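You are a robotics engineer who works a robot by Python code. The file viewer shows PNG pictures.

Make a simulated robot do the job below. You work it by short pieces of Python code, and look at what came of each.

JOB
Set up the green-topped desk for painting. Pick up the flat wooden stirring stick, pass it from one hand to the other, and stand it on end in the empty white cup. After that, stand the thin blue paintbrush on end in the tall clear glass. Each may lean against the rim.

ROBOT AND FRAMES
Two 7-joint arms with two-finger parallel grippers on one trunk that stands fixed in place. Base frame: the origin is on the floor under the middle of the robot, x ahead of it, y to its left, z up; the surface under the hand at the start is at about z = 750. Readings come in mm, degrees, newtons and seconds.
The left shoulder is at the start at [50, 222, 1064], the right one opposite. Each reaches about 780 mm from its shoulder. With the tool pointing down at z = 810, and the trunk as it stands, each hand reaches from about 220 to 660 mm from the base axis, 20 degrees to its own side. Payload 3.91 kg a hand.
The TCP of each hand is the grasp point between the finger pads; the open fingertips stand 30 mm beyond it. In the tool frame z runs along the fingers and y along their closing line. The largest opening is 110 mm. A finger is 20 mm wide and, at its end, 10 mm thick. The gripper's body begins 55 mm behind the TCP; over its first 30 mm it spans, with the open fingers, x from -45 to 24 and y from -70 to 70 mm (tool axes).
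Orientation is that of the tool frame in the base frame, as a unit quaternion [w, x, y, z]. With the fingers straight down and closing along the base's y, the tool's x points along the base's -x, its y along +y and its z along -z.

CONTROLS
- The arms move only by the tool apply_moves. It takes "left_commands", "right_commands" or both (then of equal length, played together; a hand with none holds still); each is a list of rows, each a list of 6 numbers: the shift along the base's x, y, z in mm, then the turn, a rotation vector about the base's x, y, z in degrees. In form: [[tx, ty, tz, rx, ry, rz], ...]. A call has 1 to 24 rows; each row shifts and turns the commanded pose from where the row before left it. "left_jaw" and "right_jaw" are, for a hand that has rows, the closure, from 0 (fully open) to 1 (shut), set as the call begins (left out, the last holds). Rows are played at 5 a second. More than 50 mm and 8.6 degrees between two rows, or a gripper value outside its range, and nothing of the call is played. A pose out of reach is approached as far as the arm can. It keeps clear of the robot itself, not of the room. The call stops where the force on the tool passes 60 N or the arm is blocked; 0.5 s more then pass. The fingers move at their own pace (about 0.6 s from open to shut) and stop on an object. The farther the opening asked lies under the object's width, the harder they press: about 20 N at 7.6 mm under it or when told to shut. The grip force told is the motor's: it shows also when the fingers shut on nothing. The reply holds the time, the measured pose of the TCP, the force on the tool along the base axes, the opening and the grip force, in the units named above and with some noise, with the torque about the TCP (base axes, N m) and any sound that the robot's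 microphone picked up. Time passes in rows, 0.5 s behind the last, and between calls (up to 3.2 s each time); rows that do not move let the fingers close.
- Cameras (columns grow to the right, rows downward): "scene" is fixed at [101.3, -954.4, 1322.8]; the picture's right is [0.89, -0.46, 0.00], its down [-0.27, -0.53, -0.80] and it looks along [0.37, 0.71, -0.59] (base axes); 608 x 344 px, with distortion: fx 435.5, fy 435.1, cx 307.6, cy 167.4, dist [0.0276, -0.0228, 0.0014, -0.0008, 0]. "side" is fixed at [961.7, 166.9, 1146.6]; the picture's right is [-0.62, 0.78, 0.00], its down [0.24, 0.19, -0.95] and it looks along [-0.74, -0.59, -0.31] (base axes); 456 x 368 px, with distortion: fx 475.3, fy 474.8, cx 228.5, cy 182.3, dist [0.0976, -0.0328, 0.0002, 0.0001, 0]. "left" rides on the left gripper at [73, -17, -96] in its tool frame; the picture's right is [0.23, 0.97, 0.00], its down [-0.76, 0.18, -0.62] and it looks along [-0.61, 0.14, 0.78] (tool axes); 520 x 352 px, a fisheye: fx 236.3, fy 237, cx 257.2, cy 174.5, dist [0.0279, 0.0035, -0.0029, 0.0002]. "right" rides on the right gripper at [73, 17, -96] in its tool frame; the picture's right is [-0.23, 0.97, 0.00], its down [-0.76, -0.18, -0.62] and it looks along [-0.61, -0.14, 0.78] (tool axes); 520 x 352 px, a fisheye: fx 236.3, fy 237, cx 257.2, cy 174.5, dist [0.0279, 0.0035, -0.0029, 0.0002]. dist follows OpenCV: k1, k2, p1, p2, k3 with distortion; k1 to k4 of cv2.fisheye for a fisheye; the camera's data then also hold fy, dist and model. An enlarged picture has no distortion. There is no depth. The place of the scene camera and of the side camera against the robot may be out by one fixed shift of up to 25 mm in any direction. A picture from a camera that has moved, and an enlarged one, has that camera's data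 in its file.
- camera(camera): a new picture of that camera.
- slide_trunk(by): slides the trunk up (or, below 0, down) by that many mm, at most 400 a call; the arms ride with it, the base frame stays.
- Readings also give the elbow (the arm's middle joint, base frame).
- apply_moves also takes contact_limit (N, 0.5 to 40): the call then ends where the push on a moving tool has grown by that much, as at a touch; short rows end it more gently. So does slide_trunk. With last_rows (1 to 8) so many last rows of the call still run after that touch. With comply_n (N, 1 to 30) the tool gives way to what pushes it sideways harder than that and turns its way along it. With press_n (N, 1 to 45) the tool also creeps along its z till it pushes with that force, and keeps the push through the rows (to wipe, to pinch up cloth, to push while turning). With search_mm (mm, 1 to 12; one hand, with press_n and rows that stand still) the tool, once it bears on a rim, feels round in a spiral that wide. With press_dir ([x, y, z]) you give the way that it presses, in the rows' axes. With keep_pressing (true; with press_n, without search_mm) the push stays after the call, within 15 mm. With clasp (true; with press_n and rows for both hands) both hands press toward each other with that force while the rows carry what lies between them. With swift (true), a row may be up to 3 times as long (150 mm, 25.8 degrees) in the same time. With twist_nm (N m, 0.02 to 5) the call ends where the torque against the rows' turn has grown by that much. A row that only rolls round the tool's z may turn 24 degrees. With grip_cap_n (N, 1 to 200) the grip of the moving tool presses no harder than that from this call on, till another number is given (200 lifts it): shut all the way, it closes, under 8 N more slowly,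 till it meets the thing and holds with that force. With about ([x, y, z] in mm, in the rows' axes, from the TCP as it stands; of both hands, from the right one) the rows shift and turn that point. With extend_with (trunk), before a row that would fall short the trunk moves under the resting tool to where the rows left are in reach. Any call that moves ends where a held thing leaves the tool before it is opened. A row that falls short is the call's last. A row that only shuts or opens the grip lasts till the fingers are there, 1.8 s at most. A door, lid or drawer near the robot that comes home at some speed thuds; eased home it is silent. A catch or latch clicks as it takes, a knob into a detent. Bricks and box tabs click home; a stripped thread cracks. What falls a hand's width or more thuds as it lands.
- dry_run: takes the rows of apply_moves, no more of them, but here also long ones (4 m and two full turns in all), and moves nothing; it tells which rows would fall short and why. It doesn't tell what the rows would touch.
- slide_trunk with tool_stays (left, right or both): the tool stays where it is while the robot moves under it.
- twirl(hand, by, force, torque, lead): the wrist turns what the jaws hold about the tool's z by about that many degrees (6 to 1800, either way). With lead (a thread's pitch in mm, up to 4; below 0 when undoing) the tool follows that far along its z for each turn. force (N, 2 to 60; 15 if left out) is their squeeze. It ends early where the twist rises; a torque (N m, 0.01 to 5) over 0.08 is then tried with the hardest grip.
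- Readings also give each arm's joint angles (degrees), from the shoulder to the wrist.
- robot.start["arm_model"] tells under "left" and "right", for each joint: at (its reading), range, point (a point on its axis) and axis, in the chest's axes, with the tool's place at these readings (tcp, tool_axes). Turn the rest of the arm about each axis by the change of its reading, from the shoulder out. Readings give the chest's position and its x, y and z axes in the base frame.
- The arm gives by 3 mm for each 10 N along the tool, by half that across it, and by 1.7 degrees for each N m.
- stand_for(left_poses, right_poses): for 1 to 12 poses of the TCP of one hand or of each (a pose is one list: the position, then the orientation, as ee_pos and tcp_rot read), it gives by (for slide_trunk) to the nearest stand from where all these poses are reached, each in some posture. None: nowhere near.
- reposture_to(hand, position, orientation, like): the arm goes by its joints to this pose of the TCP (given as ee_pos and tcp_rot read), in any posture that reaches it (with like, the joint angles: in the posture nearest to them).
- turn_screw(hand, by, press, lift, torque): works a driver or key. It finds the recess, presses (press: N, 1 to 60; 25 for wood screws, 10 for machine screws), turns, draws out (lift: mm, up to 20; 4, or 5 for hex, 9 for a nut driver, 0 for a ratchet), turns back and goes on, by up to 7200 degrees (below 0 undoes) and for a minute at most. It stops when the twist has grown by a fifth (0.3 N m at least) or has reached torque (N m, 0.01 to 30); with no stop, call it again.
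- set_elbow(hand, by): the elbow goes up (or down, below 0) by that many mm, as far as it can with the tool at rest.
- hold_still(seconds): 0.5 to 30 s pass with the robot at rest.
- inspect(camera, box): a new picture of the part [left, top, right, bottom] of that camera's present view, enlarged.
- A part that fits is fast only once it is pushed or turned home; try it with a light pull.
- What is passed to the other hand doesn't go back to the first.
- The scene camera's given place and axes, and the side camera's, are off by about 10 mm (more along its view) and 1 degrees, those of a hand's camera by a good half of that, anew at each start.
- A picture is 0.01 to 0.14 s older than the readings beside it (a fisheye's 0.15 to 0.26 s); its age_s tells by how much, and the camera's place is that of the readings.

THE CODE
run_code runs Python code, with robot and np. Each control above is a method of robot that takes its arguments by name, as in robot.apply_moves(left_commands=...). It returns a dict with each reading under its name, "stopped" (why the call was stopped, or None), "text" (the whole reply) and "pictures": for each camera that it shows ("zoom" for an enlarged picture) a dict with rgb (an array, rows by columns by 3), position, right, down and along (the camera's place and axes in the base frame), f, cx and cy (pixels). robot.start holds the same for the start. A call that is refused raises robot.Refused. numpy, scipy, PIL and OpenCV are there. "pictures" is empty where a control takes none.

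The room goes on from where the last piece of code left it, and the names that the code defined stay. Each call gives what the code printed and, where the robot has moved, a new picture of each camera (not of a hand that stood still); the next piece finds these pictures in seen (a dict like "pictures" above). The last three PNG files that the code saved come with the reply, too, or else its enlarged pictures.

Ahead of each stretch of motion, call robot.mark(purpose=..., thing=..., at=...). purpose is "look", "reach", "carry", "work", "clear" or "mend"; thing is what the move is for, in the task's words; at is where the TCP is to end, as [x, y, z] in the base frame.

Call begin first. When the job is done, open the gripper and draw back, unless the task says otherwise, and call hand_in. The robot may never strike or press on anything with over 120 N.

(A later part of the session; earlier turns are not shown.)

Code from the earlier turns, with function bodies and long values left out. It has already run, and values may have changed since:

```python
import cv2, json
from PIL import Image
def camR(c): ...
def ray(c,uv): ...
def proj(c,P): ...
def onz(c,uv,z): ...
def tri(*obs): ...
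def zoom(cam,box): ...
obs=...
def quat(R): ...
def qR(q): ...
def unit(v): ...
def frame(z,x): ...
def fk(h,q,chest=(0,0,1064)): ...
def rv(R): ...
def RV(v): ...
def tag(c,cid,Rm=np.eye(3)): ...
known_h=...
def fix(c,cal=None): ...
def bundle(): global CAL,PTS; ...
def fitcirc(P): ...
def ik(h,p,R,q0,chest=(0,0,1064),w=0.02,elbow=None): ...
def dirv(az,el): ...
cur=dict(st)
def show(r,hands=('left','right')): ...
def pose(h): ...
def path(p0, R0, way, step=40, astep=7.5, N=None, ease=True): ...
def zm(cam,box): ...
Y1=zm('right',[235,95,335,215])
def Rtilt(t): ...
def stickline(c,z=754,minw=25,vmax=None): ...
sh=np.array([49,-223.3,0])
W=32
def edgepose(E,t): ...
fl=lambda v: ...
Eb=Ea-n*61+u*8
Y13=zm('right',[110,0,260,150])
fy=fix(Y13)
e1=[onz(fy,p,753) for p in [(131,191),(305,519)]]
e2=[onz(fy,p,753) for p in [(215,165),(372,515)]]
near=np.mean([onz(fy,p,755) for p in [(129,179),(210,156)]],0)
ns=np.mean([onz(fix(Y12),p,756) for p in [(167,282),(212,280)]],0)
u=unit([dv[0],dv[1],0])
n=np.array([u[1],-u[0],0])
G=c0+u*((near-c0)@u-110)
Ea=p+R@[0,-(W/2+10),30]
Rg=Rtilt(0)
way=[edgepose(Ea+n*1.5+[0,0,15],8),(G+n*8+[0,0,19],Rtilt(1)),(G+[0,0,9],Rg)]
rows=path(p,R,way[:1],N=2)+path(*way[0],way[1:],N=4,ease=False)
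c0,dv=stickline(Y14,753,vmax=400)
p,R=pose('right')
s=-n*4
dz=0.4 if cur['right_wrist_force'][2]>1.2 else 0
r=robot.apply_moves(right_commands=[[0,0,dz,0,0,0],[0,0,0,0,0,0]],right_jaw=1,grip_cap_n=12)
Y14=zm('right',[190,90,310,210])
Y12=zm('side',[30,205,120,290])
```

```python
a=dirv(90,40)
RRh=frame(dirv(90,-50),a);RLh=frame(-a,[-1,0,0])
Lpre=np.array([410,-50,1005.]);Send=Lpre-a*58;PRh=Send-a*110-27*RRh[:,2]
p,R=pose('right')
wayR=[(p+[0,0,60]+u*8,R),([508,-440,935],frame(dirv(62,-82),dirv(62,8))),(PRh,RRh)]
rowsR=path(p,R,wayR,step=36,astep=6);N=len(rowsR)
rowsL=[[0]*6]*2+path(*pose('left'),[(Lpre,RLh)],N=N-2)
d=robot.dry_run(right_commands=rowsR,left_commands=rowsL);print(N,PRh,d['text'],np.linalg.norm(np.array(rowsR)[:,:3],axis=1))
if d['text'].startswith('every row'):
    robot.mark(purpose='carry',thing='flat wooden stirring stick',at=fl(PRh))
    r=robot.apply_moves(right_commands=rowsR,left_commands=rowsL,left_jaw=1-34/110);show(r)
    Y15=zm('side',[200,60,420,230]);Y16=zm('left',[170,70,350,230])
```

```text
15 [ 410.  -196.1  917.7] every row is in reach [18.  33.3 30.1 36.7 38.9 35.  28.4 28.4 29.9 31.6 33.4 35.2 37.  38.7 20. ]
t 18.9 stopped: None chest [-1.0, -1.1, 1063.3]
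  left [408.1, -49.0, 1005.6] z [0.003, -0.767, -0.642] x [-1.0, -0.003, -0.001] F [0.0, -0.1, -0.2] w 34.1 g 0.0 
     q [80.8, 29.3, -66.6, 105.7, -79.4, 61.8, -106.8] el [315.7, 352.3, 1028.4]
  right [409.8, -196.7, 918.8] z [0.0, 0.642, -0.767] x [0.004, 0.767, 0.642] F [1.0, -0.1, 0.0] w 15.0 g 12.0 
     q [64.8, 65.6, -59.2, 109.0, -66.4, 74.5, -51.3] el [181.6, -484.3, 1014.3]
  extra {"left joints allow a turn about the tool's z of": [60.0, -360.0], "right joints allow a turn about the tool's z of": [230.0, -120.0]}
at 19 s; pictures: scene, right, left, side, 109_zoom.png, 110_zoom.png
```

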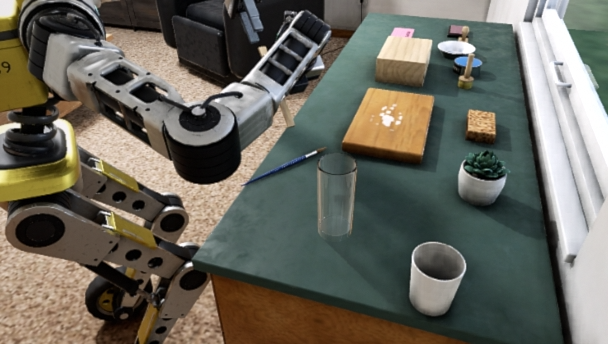

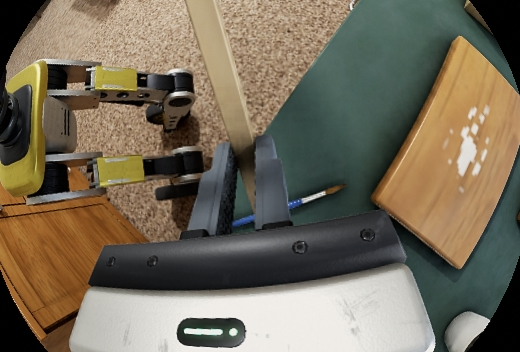

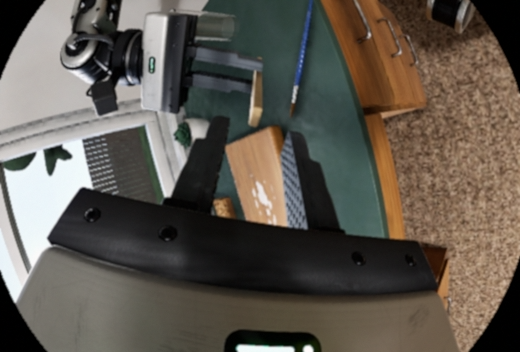

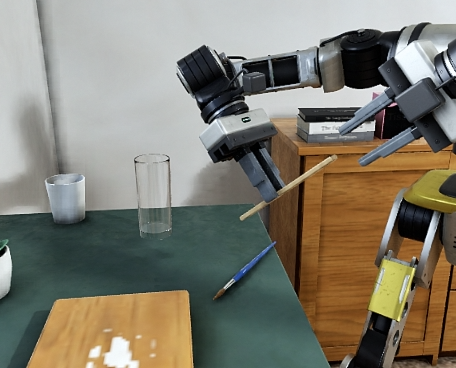

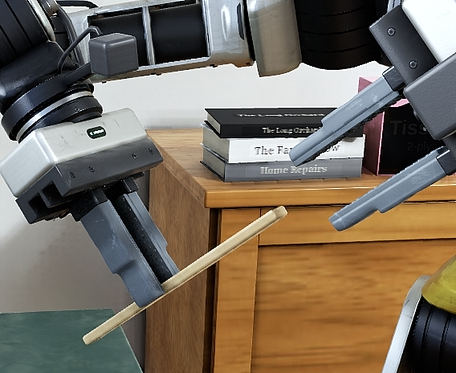

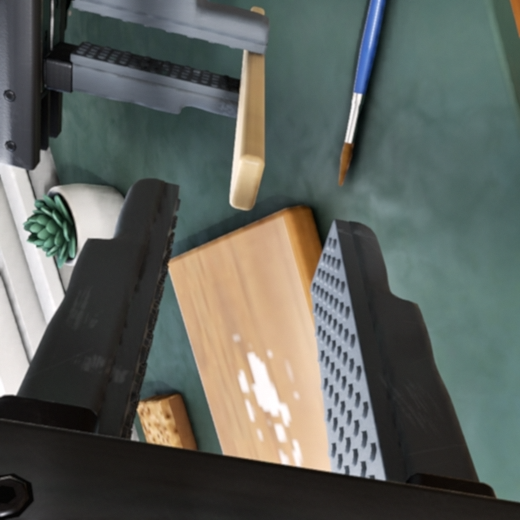

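```python
pl,Rl=pose('left');pr,Rr=pose('right')
plc=Y16['position']-Rl@[73,-17,-96]
known_h+=[(Y16,(179,185),plc+Rl@[10,-17,30]),(Y16,(335,220),plc+Rl@[10,17,30]),(Y16,(312,283),plc+Rl@[-10,17,30])]
obs['brush_tip'].append((Y16,(341.5,183.5)));obs['brush_fer'].append((Y16,(358.5,93)))
obs['glass_in']=obs['glass_in'][:3]
obs['s_hi']=[(Y16,(246,184)),(Y15,(283,211))];obs['s_lo']=[(Y15,(86,341)),(Y16,(254,24))]
del obs['s_lo']
bundle()
E=PTS['s_hi'];print('end in left tool',Rl.T@(E-pl),'in right tool',Rr.T@(E-pr))
print('pred',proj(fix(Y15),[pr+Rr@[110,0,27],pr+Rr@[-80,0,27]]),proj(fix(Y16),[pr+Rr@[110,0,27],pr+Rr@[-80,-8,27]]))
```

```text
brush_tip [ 502.1 -223.4  756.7] [0.3, 0.2, 0.4, 0.8, 0.7]
brush_end [ 281.3 -262.4  751.7] [0.2, 0.7, 1.3, 0.6]
brush_fer [ 443.8 -233.3  756.8] [0.6, 1.7, 0.7, 0.2, 0.6]
stick_near [ 600.7 -452.8  755.4] [0.6, 0.8, 0.1, 1.1]
stick_far [ 483.7 -602.8  756.6] [1.2, 0.9, 0.5]
glass_top [ 390.2 -461.7  896.7] [0.4, 3.0, 1.0, 2.1]
cup_top [ 444.9 -659.8  834.2] [0.7, 0.5, 1.0]
spotA [ 657.9 -257.5  778.5] [0.2, 0.1, 0.2]
spotB [ 643.4 -218.4  778.7] [0.3, 0.1, 0.3]
spotC [ 655.9 -180.6  778.4] [0.1, 0.1, 0.1]
corner [ 141.5 -412.9  748.4] [0.2, 0.6, 1.1, 0.8]
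glass_in [ 388.4 -463.5  762.7] [0.4, 0.9, 1.1]
s_hi [409.7 -93.8 969.3] [0.1, 0.1]
 known side 1.3; known side 1.5; known side 1.4; known side 0.7; known side 1.0; known side 0.9; known scene 0.4; known scene 0.8; known scene 0.9; known side 0.4; known side 0.7; known side 1.0; known right 0.8; known right 0.6; known right 0.3; known right 0.3; known left 1.2; known left 0.7; known left 1.5;
scene [-8.59, -3.9, -19.85, 1.01, 0.11, 0.96]
side [-9.79, 0.39, -14.17, -0.01, -0.49, 0.23]
right [10.34, 8.37, -5.54, 0.18, -0.42, -0.76]
left [-3.73, 3.93, 1.7, 0.99, -0.09, 0.3]
end in left tool [-1.4 -0.9 57.7] in right tool [111.3  -0.6  27.4]
pred [[280.5 211.6]
 [ 89.6 339. ]] [[244.8 183.8]
 [259.    5.9]]
at 19 s; pictures: none, as the robot has not moved
```

```python
tgt=pl+Rl@[-1.2,-0.8,67]
robot.mark(purpose='reach',thing='flat wooden stirring stick',at=fl(tgt))
r=robot.apply_moves(left_commands=path(pl,Rl,[(tgt,Rl)],N=4));show(r,['left'])
pl,Rl=pose('left');e=Rl.T@(E-pl);print(e)
if abs(e[1])<2.5 and not r['stopped']:
    r=robot.apply_moves(left_commands=[[0]*6],left_jaw=1,grip_cap_n=12);show(r)
Y15=zm('side',[200,60,420,230]);Y16=zm('left',[170,70,350,230])
```

```text
t 20.1 stopped: None chest [-1.0, -1.1, 1063.3]
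  left [411.5, -100.8, 964.2] z [0.0, -0.767, -0.642] x [-1.0, 0.0, -0.0] F [0.4, -0.1, 0.5] w 34.1 g 0.0 
     q [78.1, 21.0, -71.7, 101.1, -86.9, 56.8, -104.8] el [328.8, 311.9, 1009.3]
  extra {"left joints allow a turn about the tool's z of": [60.0, -280.0]}
[ 1.8  0.6 -8.6]
t 21.7 stopped: None chest [-1.0, -1.1, 1063.3]
  left [411.5, -100.6, 964.6] z [0.003, -0.767, -0.642] x [-1.0, -0.003, -0.001] F [0.9, 0.9, 0.2] w 6.6 g 17.8 
     q [78.2, 21.0, -71.7, 101.1, -86.9, 56.9, -104.7] el [331.3, 310.6, 1012.1]
  right [410.2, -196.9, 919.0] z [0.0, 0.642, -0.767] x [0.004, 0.767, 0.642] F [0.0, 0.4, 0.6] w 15.0 g 11.5 
     q [64.9, 65.6, -59.2, 108.9, -66.4, 74.6, -51.3] el [181.6, -484.3, 1014.3]
  extra {'left_mean force': [-0.13, -0.1, 0.0], 'right_mean force': [0.12, 0.08, 0.07], "left joints allow a turn about the tool's z of": [60.0, -280.0]}
at 22 s; pictures: scene, left, side, 114_zoom.png, 115_zoom.png
```

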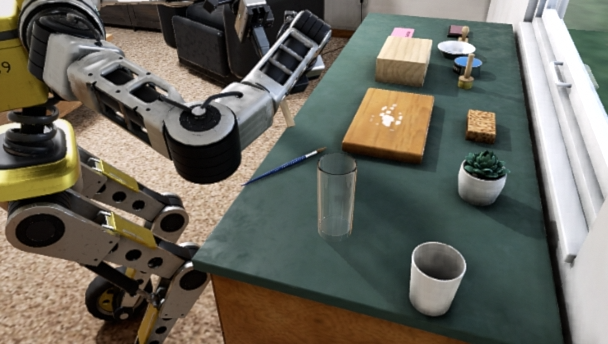

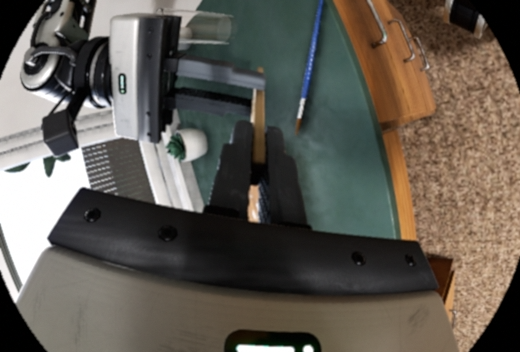

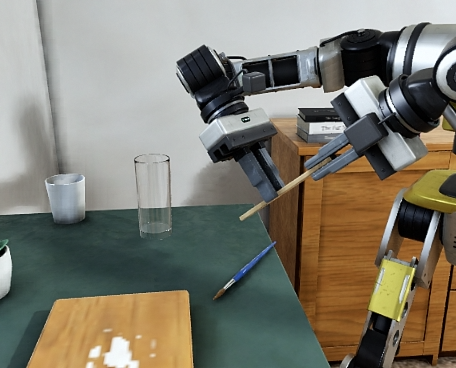

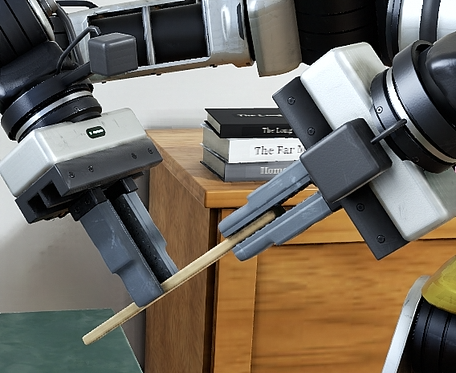

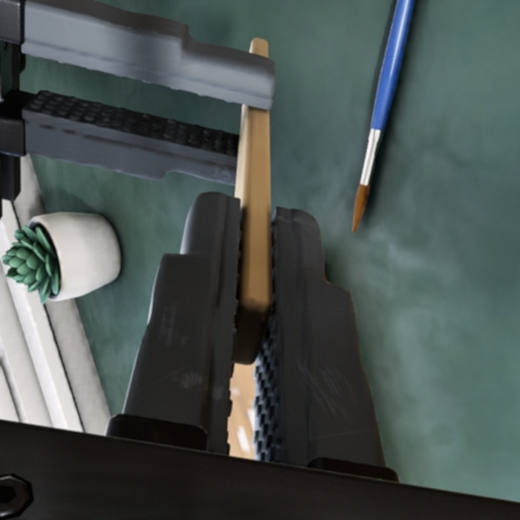

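```python
CUP=np.array([444.9,-659.8,750.]);GL=np.array([389.5,-462.5,750.])
def Rside(az,el): return frame(dirv(az,el),[0,0,1])
def roll(p,R,rows):
    out=[]
    for w in rows: p=p+w[:3];R=RV(w[3:])@R;out.append((p,R))
    return out
def box(x,y,z,k=5): return np.array(np.meshgrid(np.linspace(*x,k),np.linspace(*y,2*k),np.linspace(*z,k))).reshape(3,-1).T
HAND=np.vstack([box((-10,10),(-70,70),(-55,30)),box((-45,24),(-72,72),(-115,-55)),box((-48,48),(-48,48),(-235,-115))])
def dcyl(P,c,rad,top):
    dr=np.linalg.norm(P[:,:2]-c[:2],axis=1)-rad;dz=P[:,2]-top
    return float(np.min(np.where((dr>0)&(dz>0),np.hypot(dr,dz),np.maximum(dr,dz))))
Rc=Rside(0,-20);Gc=CUP+[0,0,50]-Rc[:,2]*8
pr,Rr=pose('right');pl,Rl=pose('left')
wayR=[(pr-Rr[:,2]*35,Rr),([375,-430,975],Rside(48,-36)),([358,-600,945],Rside(14,-25)),(Gc-Rc[:,2]*72+[0,0,8],Rc)]
rowsR=[[0]*6]*2+path(pr,Rr,wayR,step=40,astep=7);N=len(rowsR)
SITE=np.array([400,-105,800.])
al=dirv(90,77);RLi=frame(-al,[-1,0,0]);Lover=SITE+[0,0,108]+al*181
rowsL=[[0]*6]*6+path(pl,Rl,[(Lover,RLi)],N=N-6)
print(N,Gc,Lover,np.linalg.norm(np.array(rowsR)[:,:3],axis=1).max(),np.linalg.norm(np.array(rowsR)[:,3:],axis=1).max())
print(robot.dry_run(right_commands=rowsR+[fl(np.r_[Gc-wayR[-1][0],0,0,0])],left_commands=rowsL+[[0]*6])['text'])
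q=np.array(cur['right_joint angles'])
for p,R in roll(pr,Rr,np.array(rowsR))+[(Gc,Rc)]:
    q,e1,e2,el,wr=ik('right',p,R,q);fore=el+np.linspace(0,1,10)[:,None]*(wr-el)
    print(p,q,el,'glass %.0f cup %.0f forearm %.0f'%(dcyl(p+HAND@R.T,GL,32,897),dcyl(p+HAND@R.T,CUP,37,834),dcyl(fore,GL,32,897)-50))
```

```text
20 [ 437.4 -659.8  802.7] [ 400.   -64.3 1084.4] 42.72124420577383 6.339916735175926
every row is in reach
[ 410.2 -196.9  919. ] [ 65.   65.5 -59.2 109.  -66.5  74.6 -51.1] [ 180.2 -486.1 1014.6] glass 146 cup 333 forearm 114
[ 410.2 -196.9  919. ] [ 65.   65.5 -59.2 109.  -66.5  74.6 -51.1] [ 180.2 -486.1 1014.6] glass 146 cup 333 forearm 114
[ 410.2 -208.2  935.6] [ 66.6  66.7 -58.  108.1 -64.4  77.2 -51.6] [ 176.7 -488.8 1020.6] glass 147 cup 335 forearm 123
[ 409.7 -233.4  950.4] [ 66.7  71.  -56.3 107.6 -61.6  77.4 -52.5] [ 157.9 -498.2 1029.5] glass 139 cup 321 forearm 133
[ 406.8 -261.4  957.8] [ 65.1  77.6 -55.3 108.6 -58.4  73.7 -53.2] [ 127.5 -509.4 1040.6] glass 121 cup 297 forearm 142
[ 401.8 -291.3  963.8] [ 63.7  84.6 -55.4 109.1 -54.5  69.7 -54.9] [  95.  -517.  1054.4] glass 99 cup 272 forearm 149
[ 395.4 -322.5  968.4] [ 62.8  91.5 -56.8 109.1 -49.8  65.8 -57.7] [  63.1 -520.2 1069.6] glass 82 cup 247 forearm 152
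[ 388.6 -354.3  971.8] [ 62.6  97.7 -59.4 108.4 -44.8  62.4 -61. ] [  34.3 -519.5 1083.7] glass 77 cup 223 forearm 153
[ 382.1 -386.2  973.9] [ 63.2 102.9 -62.7 107.  -40.1  59.7 -64.1] [  10.3 -516.3 1094.4] glass 68 cup 200 forearm 158
[ 376.7 -417.5  974.9] [ 64.1 106.8 -66.2 105.  -36.   57.5 -66.7] [  -8.2 -512.5 1101.2] glass 54 cup 180 forearm 166
[ 372.7 -448.4  974.6] [ 65.4 109.8 -69.8 102.9 -32.6  55.  -69.1] [ -22.8 -508.6 1105.1] glass 52 cup 166 forearm 176
[ 368.6 -480.9  972.3] [ 66.9 112.1 -73.7 100.4 -29.5  52.4 -71.8] [ -34.6 -505.2 1106.2] glass 50 cup 152 forearm 187
[ 364.7 -513.9  968. ] [ 68.7 113.6 -77.7  97.4 -26.4  49.8 -74.3] [ -42.8 -502.8 1104.8] glass 46 cup 128 forearm 198
[ 361.3 -545.7  962. ] [ 70.7 114.4 -81.8  94.3 -23.3  47.  -76.7] [ -48.  -501.5 1101.4] glass 42 cup 110 forearm 208
[ 358.9 -574.7  954.4] [ 73.  114.7 -86.   91.5 -20.2  43.7 -78.7] [ -51.  -501.1 1096.5] glass 39 cup 99 forearm 215
[ 358.  -599.2  945.4] [ 75.5 114.7 -90.3  89.6 -17.1  39.4 -80.5] [ -52.7 -501.1 1090.6] glass 45 cup 90 forearm 218
[ 359.1 -619.7  927.5] [ 79.5 113.4 -96.4  86.7 -13.3  36.3 -84.7] [ -48.8 -503.2 1080.2] glass 55 cup 74 forearm 216
[ 362.2 -637.8  895.8] [  86.8  111.3 -107.    83.    -6.9   32.8  -92.4] [ -40.3 -506.6 1063.3] glass 70 cup 46 forearm 208
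[ 366.9 -653.2  856.2] [  99.   108.9 -122.6   78.2    2.3   30.  -102.9] [ -27.6 -509.4 1040.9] glass 88 cup 16 forearm 200
[ 369.7 -659.8  835.4] [ 107.3  107.9 -132.5   75.4    7.6   29.  -108.7] [ -20.  -510.  1028.2] glass 95 cup 7 forearm 198
[ 437.4 -659.8  802.7] [  88.    86.1 -135.5   61.9   52.    35.8 -132.9] [  83.8 -518.2 1048.6] glass 93 cup -29 forearm 153
at 22 s; pictures: scene, side
```

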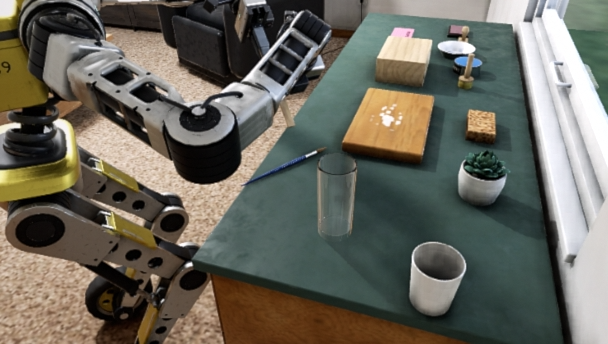

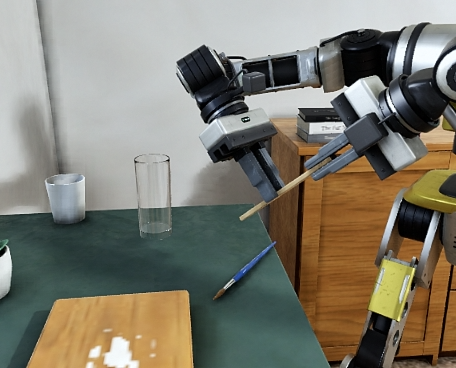

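```python
wayR=[(pr-Rr[:,2]*35,Rr),([375,-430,975],Rside(48,-36)),([355,-610,942],Rside(13,-25)),(Gc-Rc[:,2]*78+[0,0,6],Rc)]
rowsR=[[0]*6]*2+path(pr,Rr,wayR,step=42,astep=7);N=len(rowsR)
rowsL=[[0]*6]*6+path(pl,Rl,[(Lover,RLi)],N=N-6)
robot.mark(purpose='reach',thing='empty white cup',at=fl(Gc))
r=robot.apply_moves(right_commands=rowsR,left_commands=rowsL,right_jaw=0);show(r)
Y17=zm('right',[170,20,330,180]);Y18=zm('scene',[290,170,490,330])
print(proj(fix(Y17),[PTS['cup_top']]),proj(fix(Y18),[PTS['cup_top']]))
```

```text
t 26.8 stopped: None chest [-1.0, -1.0, 1063.3]
  left [399.4, -65.6, 1081.3] z [-0.004, -0.229, -0.974] x [-1.0, 0.0, 0.004] F [0.1, 0.2, -0.9] w 6.6 g 17.1 
     q [107.5, 6.6, -73.0, 80.5, -72.2, 97.9, -100.0] el [331.4, 237.7, 1160.8]
  right [364.9, -659.9, 833.5] z [0.941, 0.005, -0.339] x [0.339, 0.011, 0.941] F [-0.3, 1.0, -0.7] w 110.2 g 0.0 
     q [100.8, 106.6, -130.2, 74.9, 16.3, 30.7, -115.4] el [-18.2, -513.1, 1038.6]
  extra {"left joints allow a turn about the tool's z of": [70.0, -320.0], "right joints allow a turn about the tool's z of": [310.0, -100.0]}
[[232.1 264.8]] [[410.5 196.9]]
at 27 s; pictures: scene, right, left, side, 120_zoom.png, 121_zoom.png
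```

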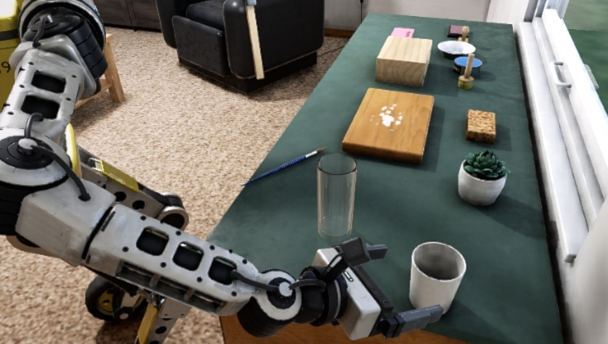

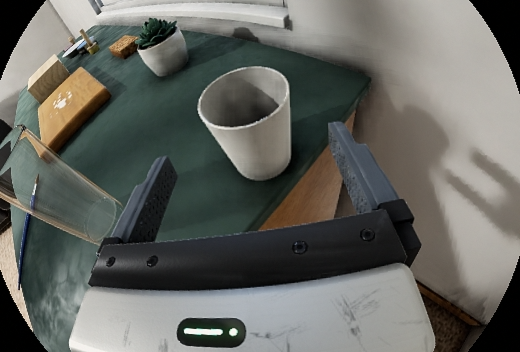

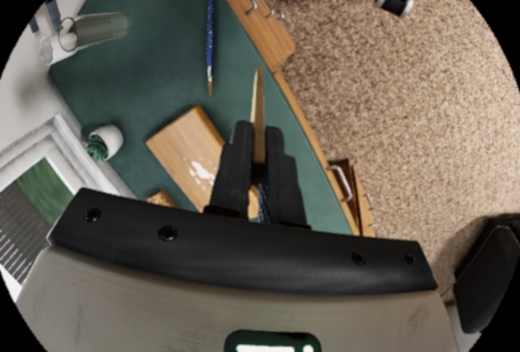

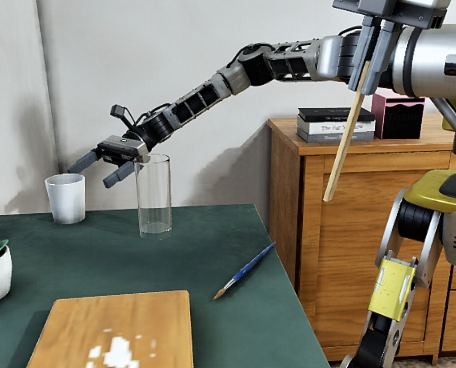

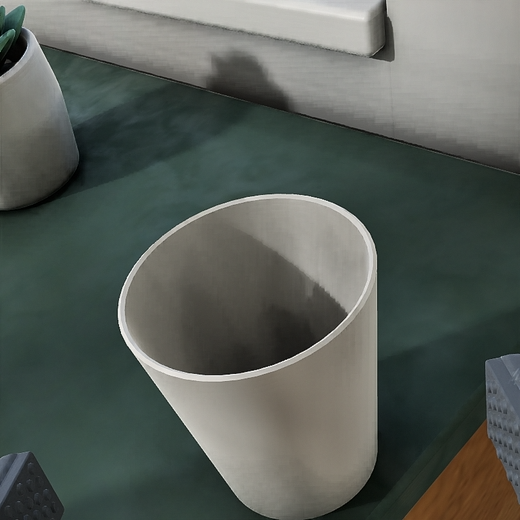

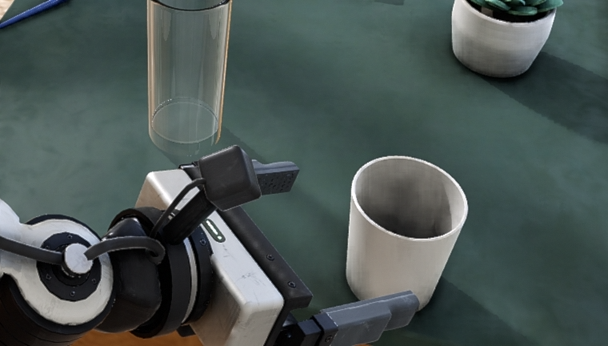

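```python
rim17=[(119,315),(135,265),(180,220),(230,200),(280,194),(330,203),(365,227),(377,262),(368,300),(335,340),(280,369),(215,381),(165,373),(132,350)]
for z in (831,834,837):
    P=[onz(fix(Y17),p,z) for p in rim17];c,rr=fitcirc(P);print(z,c,rr,np.std(np.linalg.norm(np.array(P)[:,:2]-c,axis=1)).round(2))
    print('   scene',fitcirc([onz(fix(Y18),p,z) for p in [(350.5,187),(395,155),(468,208),(424,240)]]),'top view',fitcirc([onz(fix(Y1),p,z) for p in [(171.5,425),(285,335),(395,405),(280,499)]]))
pr,Rr=pose('right');print(proj(fix(Y18),[pr+Rr@[10,55,30],pr+Rr@[10,-55,30],pr+Rr@[-10,-55,30]]))
```

```text
831 [ 442.6 -662. ] 36.4 0.39
   scene (array([ 447. , -656.2]), 37.3) top view (array([ 440.9, -665. ]), 37.7)
834 [ 438.8 -662.7] 35.5 0.38
   scene (array([ 444.8, -658.1]), 37.0) top view (array([ 442.7, -662.8]), 37.2)
837 [ 435.  -663.3] 34.5 0.37
   scene (array([ 442.5, -660. ]), 36.8) top view (array([ 444.6, -660.5]), 36.7)
[[408.4 288.1]
 [299.3 168.9]
 [288.7 191.7]]
at 27 s; pictures: none, as the robot has not moved
```

```python
CUP=np.array([444,-661,750.]);Gc=CUP+[0,0,54]-Rc[:,2]*8
r=robot.apply_moves(right_commands=path(*pose('right'),[(Gc,Rc)],N=4));show(r,['right'])
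Y17=zm('right',[130,30,370,250]);Y18=zm('scene',[340,190,520,330])
rimc=lambda c,z,rr:[[c[0]+rr*np.cos(t),c[1]+rr*np.sin(t),z] for t in np.linspace(0,2*np.pi,24,endpoint=False)]
def overlay(c,P,name):
    im=c['rgb'].copy()
    for uv in proj(fix(c),P): cv2.circle(im,(int(round(uv[0])),int(round(uv[1]))),2,(255,0,0),-1)
    Image.fromarray(im).save(name)
overlay(Y17,rimc(CUP,834,37),'o1.png');overlay(Y18,rimc(CUP,834,37),'o2.png')
```

```text
t 27.9 stopped: None chest [1.9, 0.1, 1065.4]
  right [436.2, -659.8, 807.1] z [0.939, 0.002, -0.343] x [0.343, -0.001, 0.939] F [0.0, 0.0, -0.3] w 110.2 g 0.1 
     q [99.7, 85.9, -147.9, 62.1, 52.6, 36.3, -132.5] el [83.8, -520.1, 1051.7]
  extra {"right joints allow a turn about the tool's z of": [300.0, -40.0]}
at 28 s; pictures: scene, right, side, o1.png, o2.png
```

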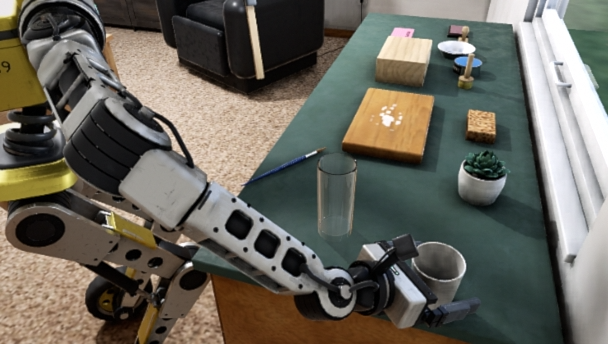

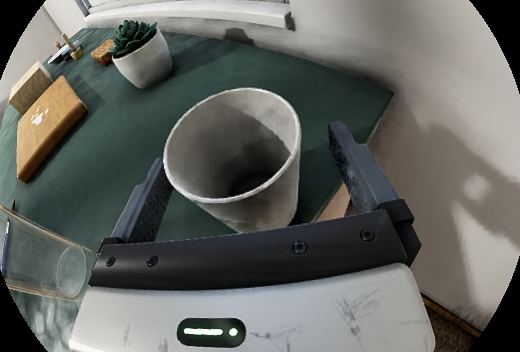

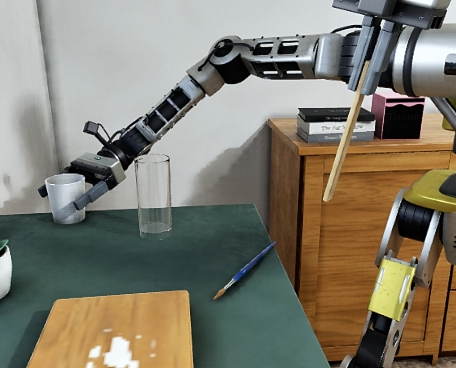

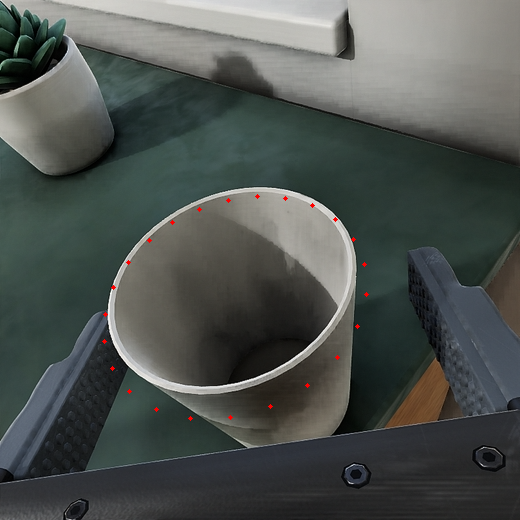

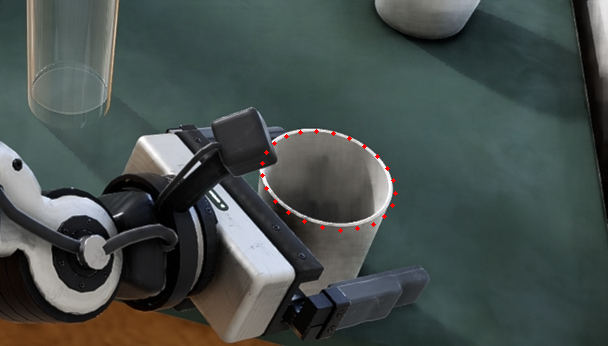

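```python
r=robot.apply_moves(right_commands=[[0]*6],right_jaw=1,grip_cap_n=14);show(r)
pr,Rr=pose('right');PcupGrasp,RcupGrasp=pr.copy(),Rr.copy()
Y17=zm('right',[130,30,370,250]);Y18=zm('scene',[340,190,520,330])
overlay(Y17,rimc(CUP,834,37),'o1.png');overlay(Y18,rimc(CUP,834,37),'o2.png')
cupT=Rr.T@(CUP-pr);cupT[1]=0;print(cupT)
def cuppose(c,az): R=RV([0,0,az])@RcupGrasp;return np.array(c,float)-R@cupT,R
wayR=[cuppose(CUP+[0,0,45],0),cuppose([440,-585,915],14),cuppose([440,-450,930],32),cuppose([425,-310,880],50),cuppose([408,-190,806],63),cuppose(SITE,70)]
rowsR=path(pr,Rr,wayR,step=40,astep=7);print(len(rowsR),np.linalg.norm(np.array(rowsR)[:,:3],axis=1))
print(robot.dry_run(right_commands=rowsR)['text'])
q=np.array(cur['right_joint angles'])
CUPPTS=(np.array(rimc(CUP,834,37)+rimc(CUP,750,30)+rimc(CUP,790,34))-pr)@Rr
for p,R in roll(pr,Rr,np.array(rowsR)):
    q,e1,e2,el,wr=ik('right',p,R,q);fore=el+np.linspace(0,1,10)[:,None]*(wr-el)
    print(p+R@cupT,q,el,'glass %.0f cup-glass %.0f forearm %.0f'%(dcyl(p+HAND@R.T,GL,32,897),dcyl(p+CUPPTS@R.T,GL,32,897),dcyl(fore,GL,32,897)-50))
```

```text
t 29.4 stopped: None chest [1.8, 0.1, 1065.4]
  left [399.4, -65.9, 1081.2] z [-0.004, -0.23, -0.973] x [-1.0, 0.0, 0.004] F [0.4, -0.4, 0.5] w 6.6 g 17.3 
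     q [108.2, 6.9, -74.1, 80.7, -71.4, 97.0, -100.2] el [330.7, 239.5, 1163.3]
  right [436.5, -659.6, 807.4] z [0.94, -0.001, -0.341] x [0.341, -0.002, 0.94] F [0.3, -0.5, 0.9] w 68.9 g 13.5 
     q [99.7, 85.9, -147.8, 62.1, 52.6, 36.2, -132.6] el [83.8, -520.1, 1051.7]
  extra {'left_mean force': [-0.17, 0.05, 0.0], 'right_mean force': [-0.04, -0.06, 0.3], "right joints allow a turn about the tool's z of": [300.0, -40.0]}
[-51.4   0.   26.6]
20 [18.8 35.6 39.9 42.6 37.6 28.8 34.7 39.5 39.  35.5 36.5 37.7 37.4 36.6 38.4 37.7 34.7 34.9 37.  19.1]
every row is in reach
[ 444.  -660.7  768.8] [ 103.7   90.5 -142.8   65.2   39.1   31.3 -125.1] [  62.8 -520.  1050.8] glass 94 cup-glass 138 forearm 156
[ 443.9 -660.3  804.4] [ 100.8   95.6 -128.3   68.6   15.8   28.  -107.8] [  39.3 -520.  1049.4] glass 95 cup-glass 138 forearm 160
[ 443.  -648.7  842.7] [  95.5   98.8 -114.4   71.9   -3.3   30.3  -92.1] [  23.5 -519.2 1053.2] glass 88 cup-glass 129 forearm 169
[ 441.5 -627.2  879.6] [  91.1  101.7 -102.9   77.3  -16.6   32.6  -80. ] [   9.  -517.7 1058.8] glass 77 cup-glass 111 forearm 176
[ 440.3 -600.8  906.8] [ 88.5 103.7 -95.6  82.4 -24.1  34.6 -72.5] [  -1.  -516.2 1063.4] glass 71 cup-glass 88 forearm 180
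[ 440.  -573.7  917.8] [ 87.9 104.5 -93.1  86.2 -26.3  36.5 -70.4] [  -5.1 -515.4 1065. ] glass 66 cup-glass 65 forearm 176
[ 440.  -538.9  923.7] [ 87.7 104.9 -91.7  90.7 -27.5  37.7 -69.5] [  -7.5 -515.  1065.7] glass 65 cup-glass 41 forearm 166
[ 440.1 -499.   927.9] [ 87.4 105.1 -90.7  96.1 -28.6  37.8 -68.3] [  -8.3 -514.8 1066.5] glass 66 cup-glass 31 forearm 153
[ 440.1 -459.6  929.9] [ 87.2 104.6 -90.1 100.8 -29.4  37.7 -67.5] [  -5.7 -515.3 1066.8] glass 67 cup-glass 33 forearm 141
[ 439.  -423.7  927.3] [ 87.1 103.7 -90.5 104.7 -29.4  37.2 -67.9] [  -0.8 -516.2 1066.5] glass 64 cup-glass 30 forearm 128
[ 435.6 -388.4  916.6] [ 87.  102.5 -92.4 108.4 -28.3  35.9 -70.3] [   5.1 -517.2 1065.6] glass 53 cup-glass 32 forearm 110
[ 431.  -353.7  901.3] [ 86.7 100.8 -95.1 111.7 -26.5  34.2 -74.1] [  13.8 -518.4 1064.4] glass 38 cup-glass 54 forearm 91
[ 426.3 -320.   884.7] [ 86.1  98.3 -97.9 114.2 -24.5  32.4 -78.5] [  26.4 -519.6 1062.9] glass 29 cup-glass 85 forearm 73
[ 422.1 -287.9  867.1] [  85.1   95.3 -100.5  116.4  -22.4   29.7  -83.1] [  41.9 -520.4 1061.1] glass 22 cup-glass 111 forearm 57
[ 417.5 -257.6  843.5] [  83.    91.4 -103.3  117.5  -18.3   26.5  -90.5] [  61.6 -520.3 1058. ] glass 21 cup-glass 140 forearm 42
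[ 412.9 -227.4  820.9] [  79.8   86.8 -104.6  118.   -13.7   23.7  -98.1] [  84.6 -518.3 1052.7] glass 22 cup-glass 167 forearm 36
[ 408.7 -195.6  807. ] [  77.2   82.1 -104.6  118.5  -11.9   21.2 -101.7] [ 107.7 -514.4 1045.8] glass 27 cup-glass 198 forearm 46
[ 405.  -161.   802.8] [  77.2   77.2 -105.4  119.8  -13.    17.9 -101.1] [ 131.6 -508.2 1040.2] glass 41 cup-glass 233 forearm 66
[ 401.6 -124.1  800.3] [  78.1   71.4 -106.7  120.6  -14.    14.3  -99.8] [ 159.4 -498.3 1035.2] glass 67 cup-glass 269 forearm 82
[ 400. -105.  800.] [  78.9   68.2 -107.6  120.7  -14.4   12.4  -99. ] [ 174.5 -491.6 1033.4] glass 83 cup-glass 288 forearm 88
at 29 s; pictures: scene, right, side, o1.png, o2.png
```

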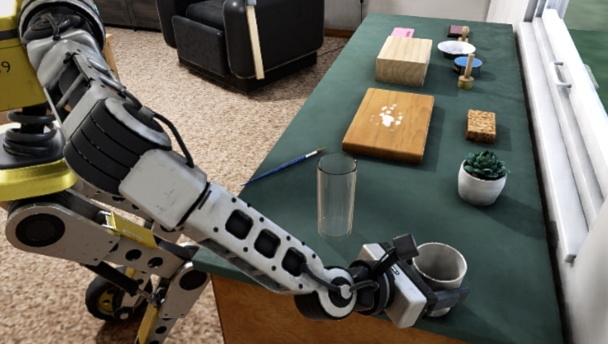

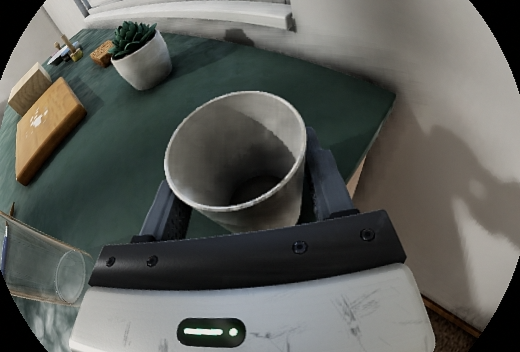

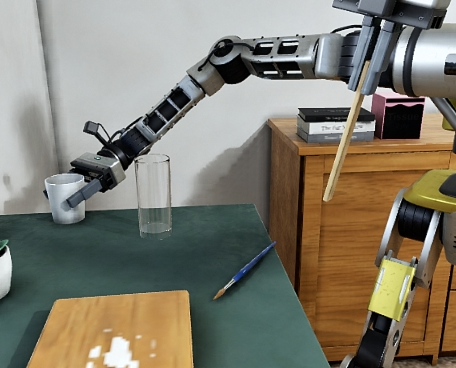

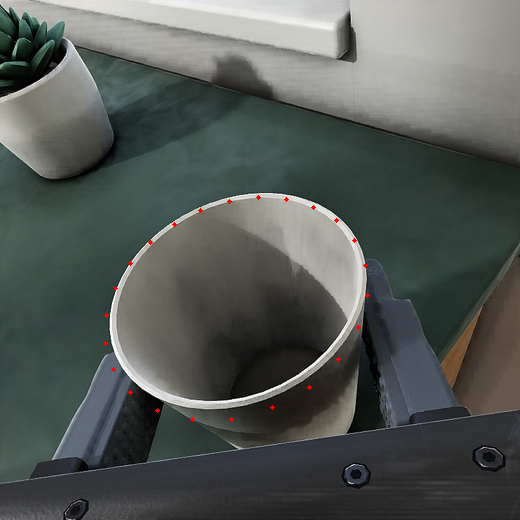

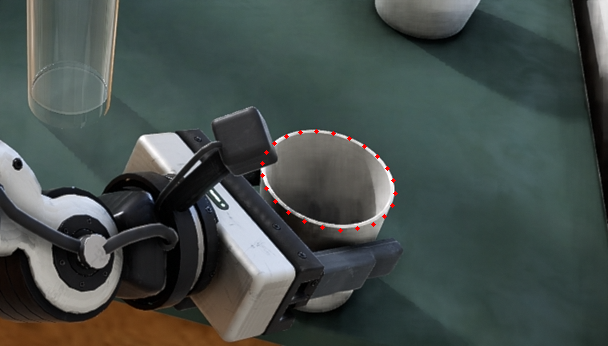

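```python
wayR=[cuppose(CUP+[0,0,45],0),cuppose([425,-588,915],15),cuppose([402,-450,936],34),cuppose([390,-300,892],53),cuppose([393,-180,810],68),cuppose(SITE,77)]
rowsR=path(pr,Rr,wayR,step=40,astep=7);print(len(rowsR),np.linalg.norm(np.array(rowsR)[:,:3],axis=1).max())
d=robot.dry_run(right_commands=rowsR)['text'];print(d)
q=np.array(cur['right_joint angles']);pl,Rl=pose('left');stick=np.array([pl+Rl@[0,0,s] for s in np.linspace(0,181,20)]);mn=[]
for p,R in roll(pr,Rr,np.array(rowsR)):
    q,e1,e2,el,wr=ik('right',p,R,q);fore=el+np.linspace(0,1,10)[:,None]*(wr-el);c=p+R@cupT
    mn.append([dcyl(p+HAND@R.T,GL,32,897),dcyl(p+CUPPTS@R.T,GL,32,897),dcyl(fore,GL,32,897)-50,dcyl(stick,c,45,c[2]+84),q[5]])
mn=np.min(mn,0);print(mn,q)
if d.startswith('every') and min(mn[:3])>30 and mn[3]>12:
    robot.mark(purpose='carry',thing='empty white cup',at=fl(wayR[-1][0]))
    r=robot.apply_moves(right_commands=rowsR+[[0]*6]);show(r)
    Y19=zm('side',[260,150,400,290]);Y20=zm('scene',[210,40,330,160]);Y21=zm('right',[130,10,370,250])
```

```text
21 40.45288893085777
every row is in reach
[26.5 34.  48.1 16.6 22.3] [  79.1   66.5 -106.3  115.9  -16.8   22.3  -97.9]
at 29 s; pictures: scene, side
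```

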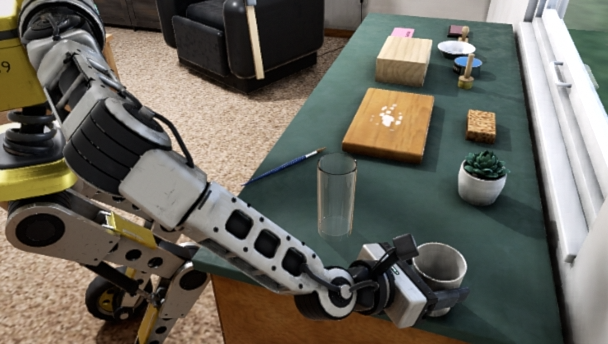

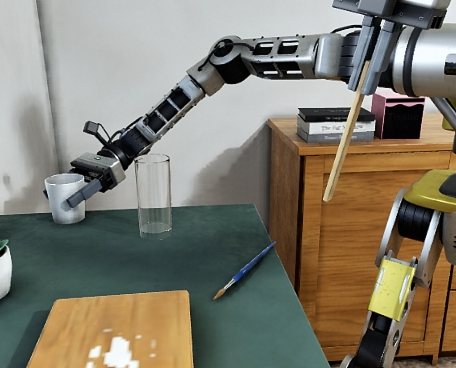

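```python
wayR=[cuppose(CUP+[0,0,45],0),cuppose([425,-588,915],15),cuppose([400,-450,938],33),cuppose([384,-300,900],50),cuppose([386,-175,813],65),cuppose(SITE,76)]
rowsR=path(pr,Rr,wayR,step=40,astep=7);print(len(rowsR),np.linalg.norm(np.array(rowsR)[:,:3],axis=1).max())
d=robot.dry_run(right_commands=rowsR)['text'];print(d)
q=np.array(cur['right_joint angles']);mn=[]
for p,R in roll(pr,Rr,np.array(rowsR)):
    q,e1,e2,el,wr=ik('right',p,R,q);fore=el+np.linspace(0,1,10)[:,None]*(wr-el);c=p+R@cupT
    mn.append([dcyl(p+HAND@R.T,GL,32,897),dcyl(p+CUPPTS@R.T,GL,32,897),dcyl(fore,GL,32,897)-50,dcyl(stick,c,45,c[2]+84),q[5]])
mn=np.min(mn,0);print(mn,q)
if d.startswith('every') and min(mn[:3])>30 and mn[3]>12:
    robot.mark(purpose='carry',thing='empty white cup',at=fl(wayR[-1][0]))
    r=robot.apply_moves(right_commands=rowsR+[[0]*6]);show(r)
    Y19=zm('side',[260,150,400,290]);Y20=zm('scene',[210,40,330,160]);Y21=zm('right',[130,10,370,250])
```

```text
21 40.455858461536316
every row is in reach
[42.9 35.7 65.1 14.  19.5] [  78.6   66.8 -106.   116.6  -17.2   21.   -97.4]
t 34.1 stopped: None chest [-0.1, 0.9, 1063.6]
  left [399.4, -65.8, 1081.4] z [-0.004, -0.23, -0.973] x [-1.0, 0.0, 0.004] F [-0.3, -0.2, 0.1] w 6.6 g 17.1 
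     q [108.3, 6.8, -74.1, 80.6, -71.3, 97.0, -100.2] el [328.6, 237.9, 1161.7]
  right [397.8, -111.6, 858.9] z [0.231, 0.911, -0.341] x [0.09, 0.329, 0.94] F [0.2, 0.3, -1.3] w 68.9 g 12.7 
     q [79.4, 67.0, -106.8, 116.8, -16.4, 20.9, -97.8] el [178.0, -490.7, 1032.2]
  extra {"right joints allow a turn about the tool's z of": [320.0, -110.0]}
at 34 s; pictures: scene, right, side, 136_zoom.png, 137_zoom.png, 138_zoom.png
```

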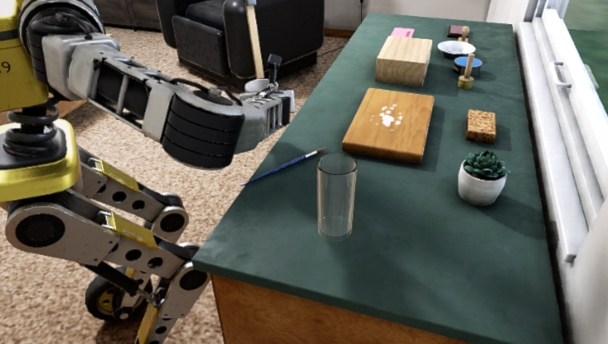

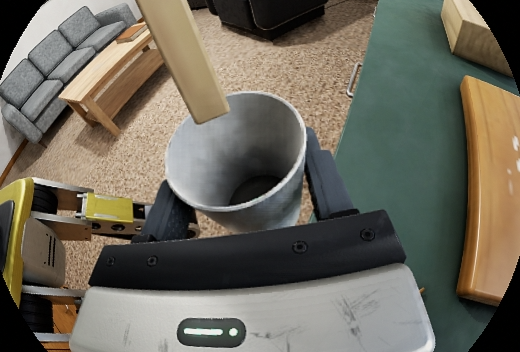

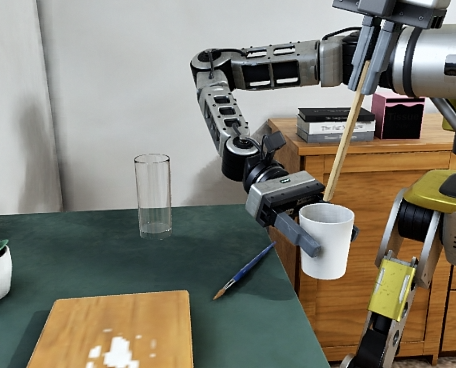

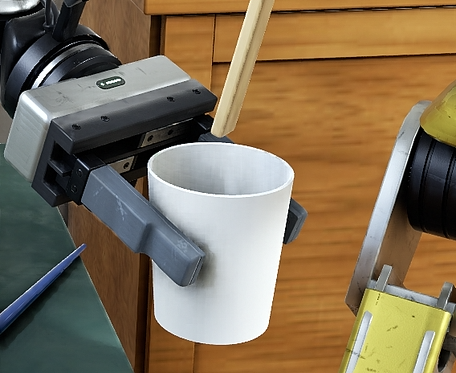

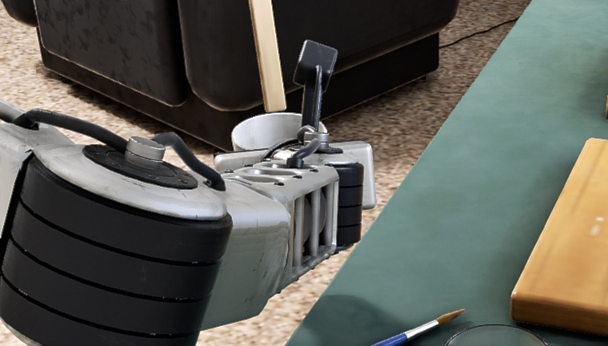

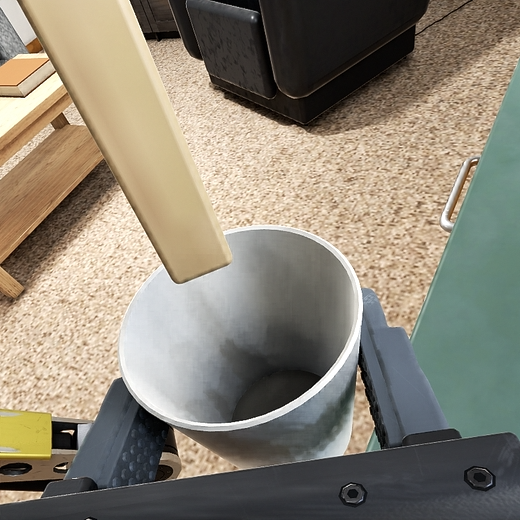

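```python
pl,Rl=pose('left');pr,Rr=pose('right')
Y22=zm('left',[200,0,320,120])
foot,e=tri((fix(Y19),(222,134)),(fix(Y20),(275,110)),(fix(Y21),(202,268)));print('foot',foot,e,Rl.T@(foot-pl))
cc=pr+Rr@cupT;print('cup foot by hand',cc)
for z in (883,886,889):
    print(z,'side',fitcirc([onz(fix(Y19),p,z) for p in [(147.5,164),(294,174),(215,142),(228,198),(180,189),(270,153)]]),
      'hand',fitcirc([onz(fix(Y21),p,z) for p in [(119,355),(134,300),(270,224),(320,235),(354,268),(363,310),(350,360),(300,408),(220,431),(160,418),(128,387)]]))
for z in (802,806,810,814): print(z,'bottom',fitcirc([onz(fix(Y21),p,z) for p in [(233,415),(245,392),(265,376),(290,369),(318,375)]]))
```

```text
foot [ 397.7 -106.8  903.5] [0.4, 1.1, 1.0] [  0.9   1.2 182.6]
cup foot by hand [ 399.3 -104.2  801.5]
883 side (array([ 393.3, -109.1]), 37.5) hand (array([ 401.5, -105.9]), 37.2)
886 side (array([ 400.1, -105.8]), 37.0) hand (array([ 401.7, -108.7]), 35.9)
889 side (array([ 406.8, -102.4]), 36.6) hand (array([ 402. , -111.4]), 34.6)
802 bottom (array([ 401.2, -105.9]), 27.2)
806 bottom (array([ 401.4, -107.8]), 26.5)
810 bottom (array([ 401.5, -109.7]), 25.9)
814 bottom (array([ 401.7, -111.6]), 25.2)
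at 34 s; pictures: 140_zoom.png
```

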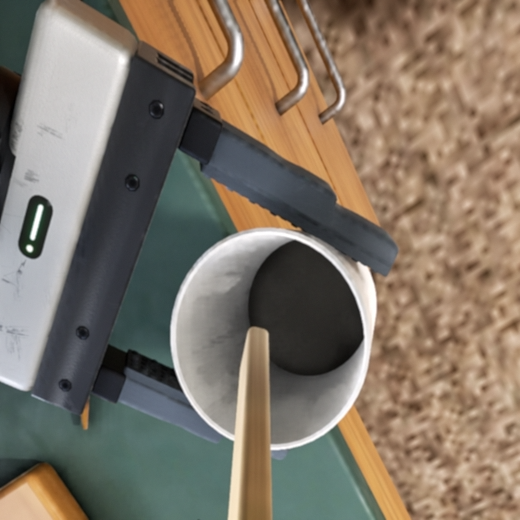

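```python
footT=Rl.T@(foot-pl)
goal=np.array([400.3,-96.5,806.]);dlt=goal-foot
robot.mark(purpose='carry',thing='flat wooden stirring stick',at=fl(pl+dlt))
r=robot.apply_moves(left_commands=path(pl,Rl,[(pl+dlt+[0,0,10],Rl)],N=5));show(r,['left'])
r=robot.apply_moves(left_commands=[[0,0,-2.5,0,0,0]]*2+[[0,0,-1.5,0,0,0]]*6,contact_limit=1.5);show(r)
pl,Rl=pose('left');print('foot',pl+Rl@footT)
Y19=zm('side',[250,100,420,290]);Y21=zm('right',[130,10,370,250]);Y22=zm('left',[180,0,340,160])
```

```text
t 35.6 stopped: None chest [-0.1, 0.8, 1063.6]
  left [402.4, -55.0, 992.7] z [-0.004, -0.23, -0.973] x [-1.0, 0.0, 0.004] F [0.2, 0.3, -0.3] w 6.6 g 17.3 
     q [99.2, 11.7, -79.3, 91.2, -78.4, 89.1, -98.5] el [342.0, 263.8, 1114.6]
  extra {"left joints allow a turn about the tool's z of": [70.0, -320.0]}
t 37.8 stopped: stopped in row 8 (left hand): the force on the tool changed by as much as was asked; the commanded pose now lies on the row's line, as far along as the tool got chest [0.0, 0.9, 1063.6]
  left [401.6, -54.4, 982.1] z [-0.006, -0.23, -0.973] x [-1.0, 0.001, 0.006] F [-0.1, 0.4, 1.7] w 6.6 g 17.6 
     q [98.0, 12.0, -80.1, 92.1, -79.4, 88.0, -98.2] el [342.3, 264.6, 1107.7]
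  right [397.7, -111.9, 858.7] z [0.227, 0.912, -0.341] x [0.089, 0.329, 0.94] F [-0.2, 0.5, -2.2] w 68.9 g 13.1 
     q [79.4, 67.0, -106.9, 116.8, -16.4, 20.9, -97.8] el [180.4, -488.4, 1031.7]
  extra {"left joints allow a turn about the tool's z of": [70.0, -320.0], 'stopped in row 8 (left hand)': "the force on the tool changed by as much as was asked; the commanded pose now lies on the row's line, as far along as the tool got"}
foot [399.6 -95.4 804.2]
at 38 s; pictures: scene, left, side, 143_zoom.png, 144_zoom.png, 145_zoom.png
```

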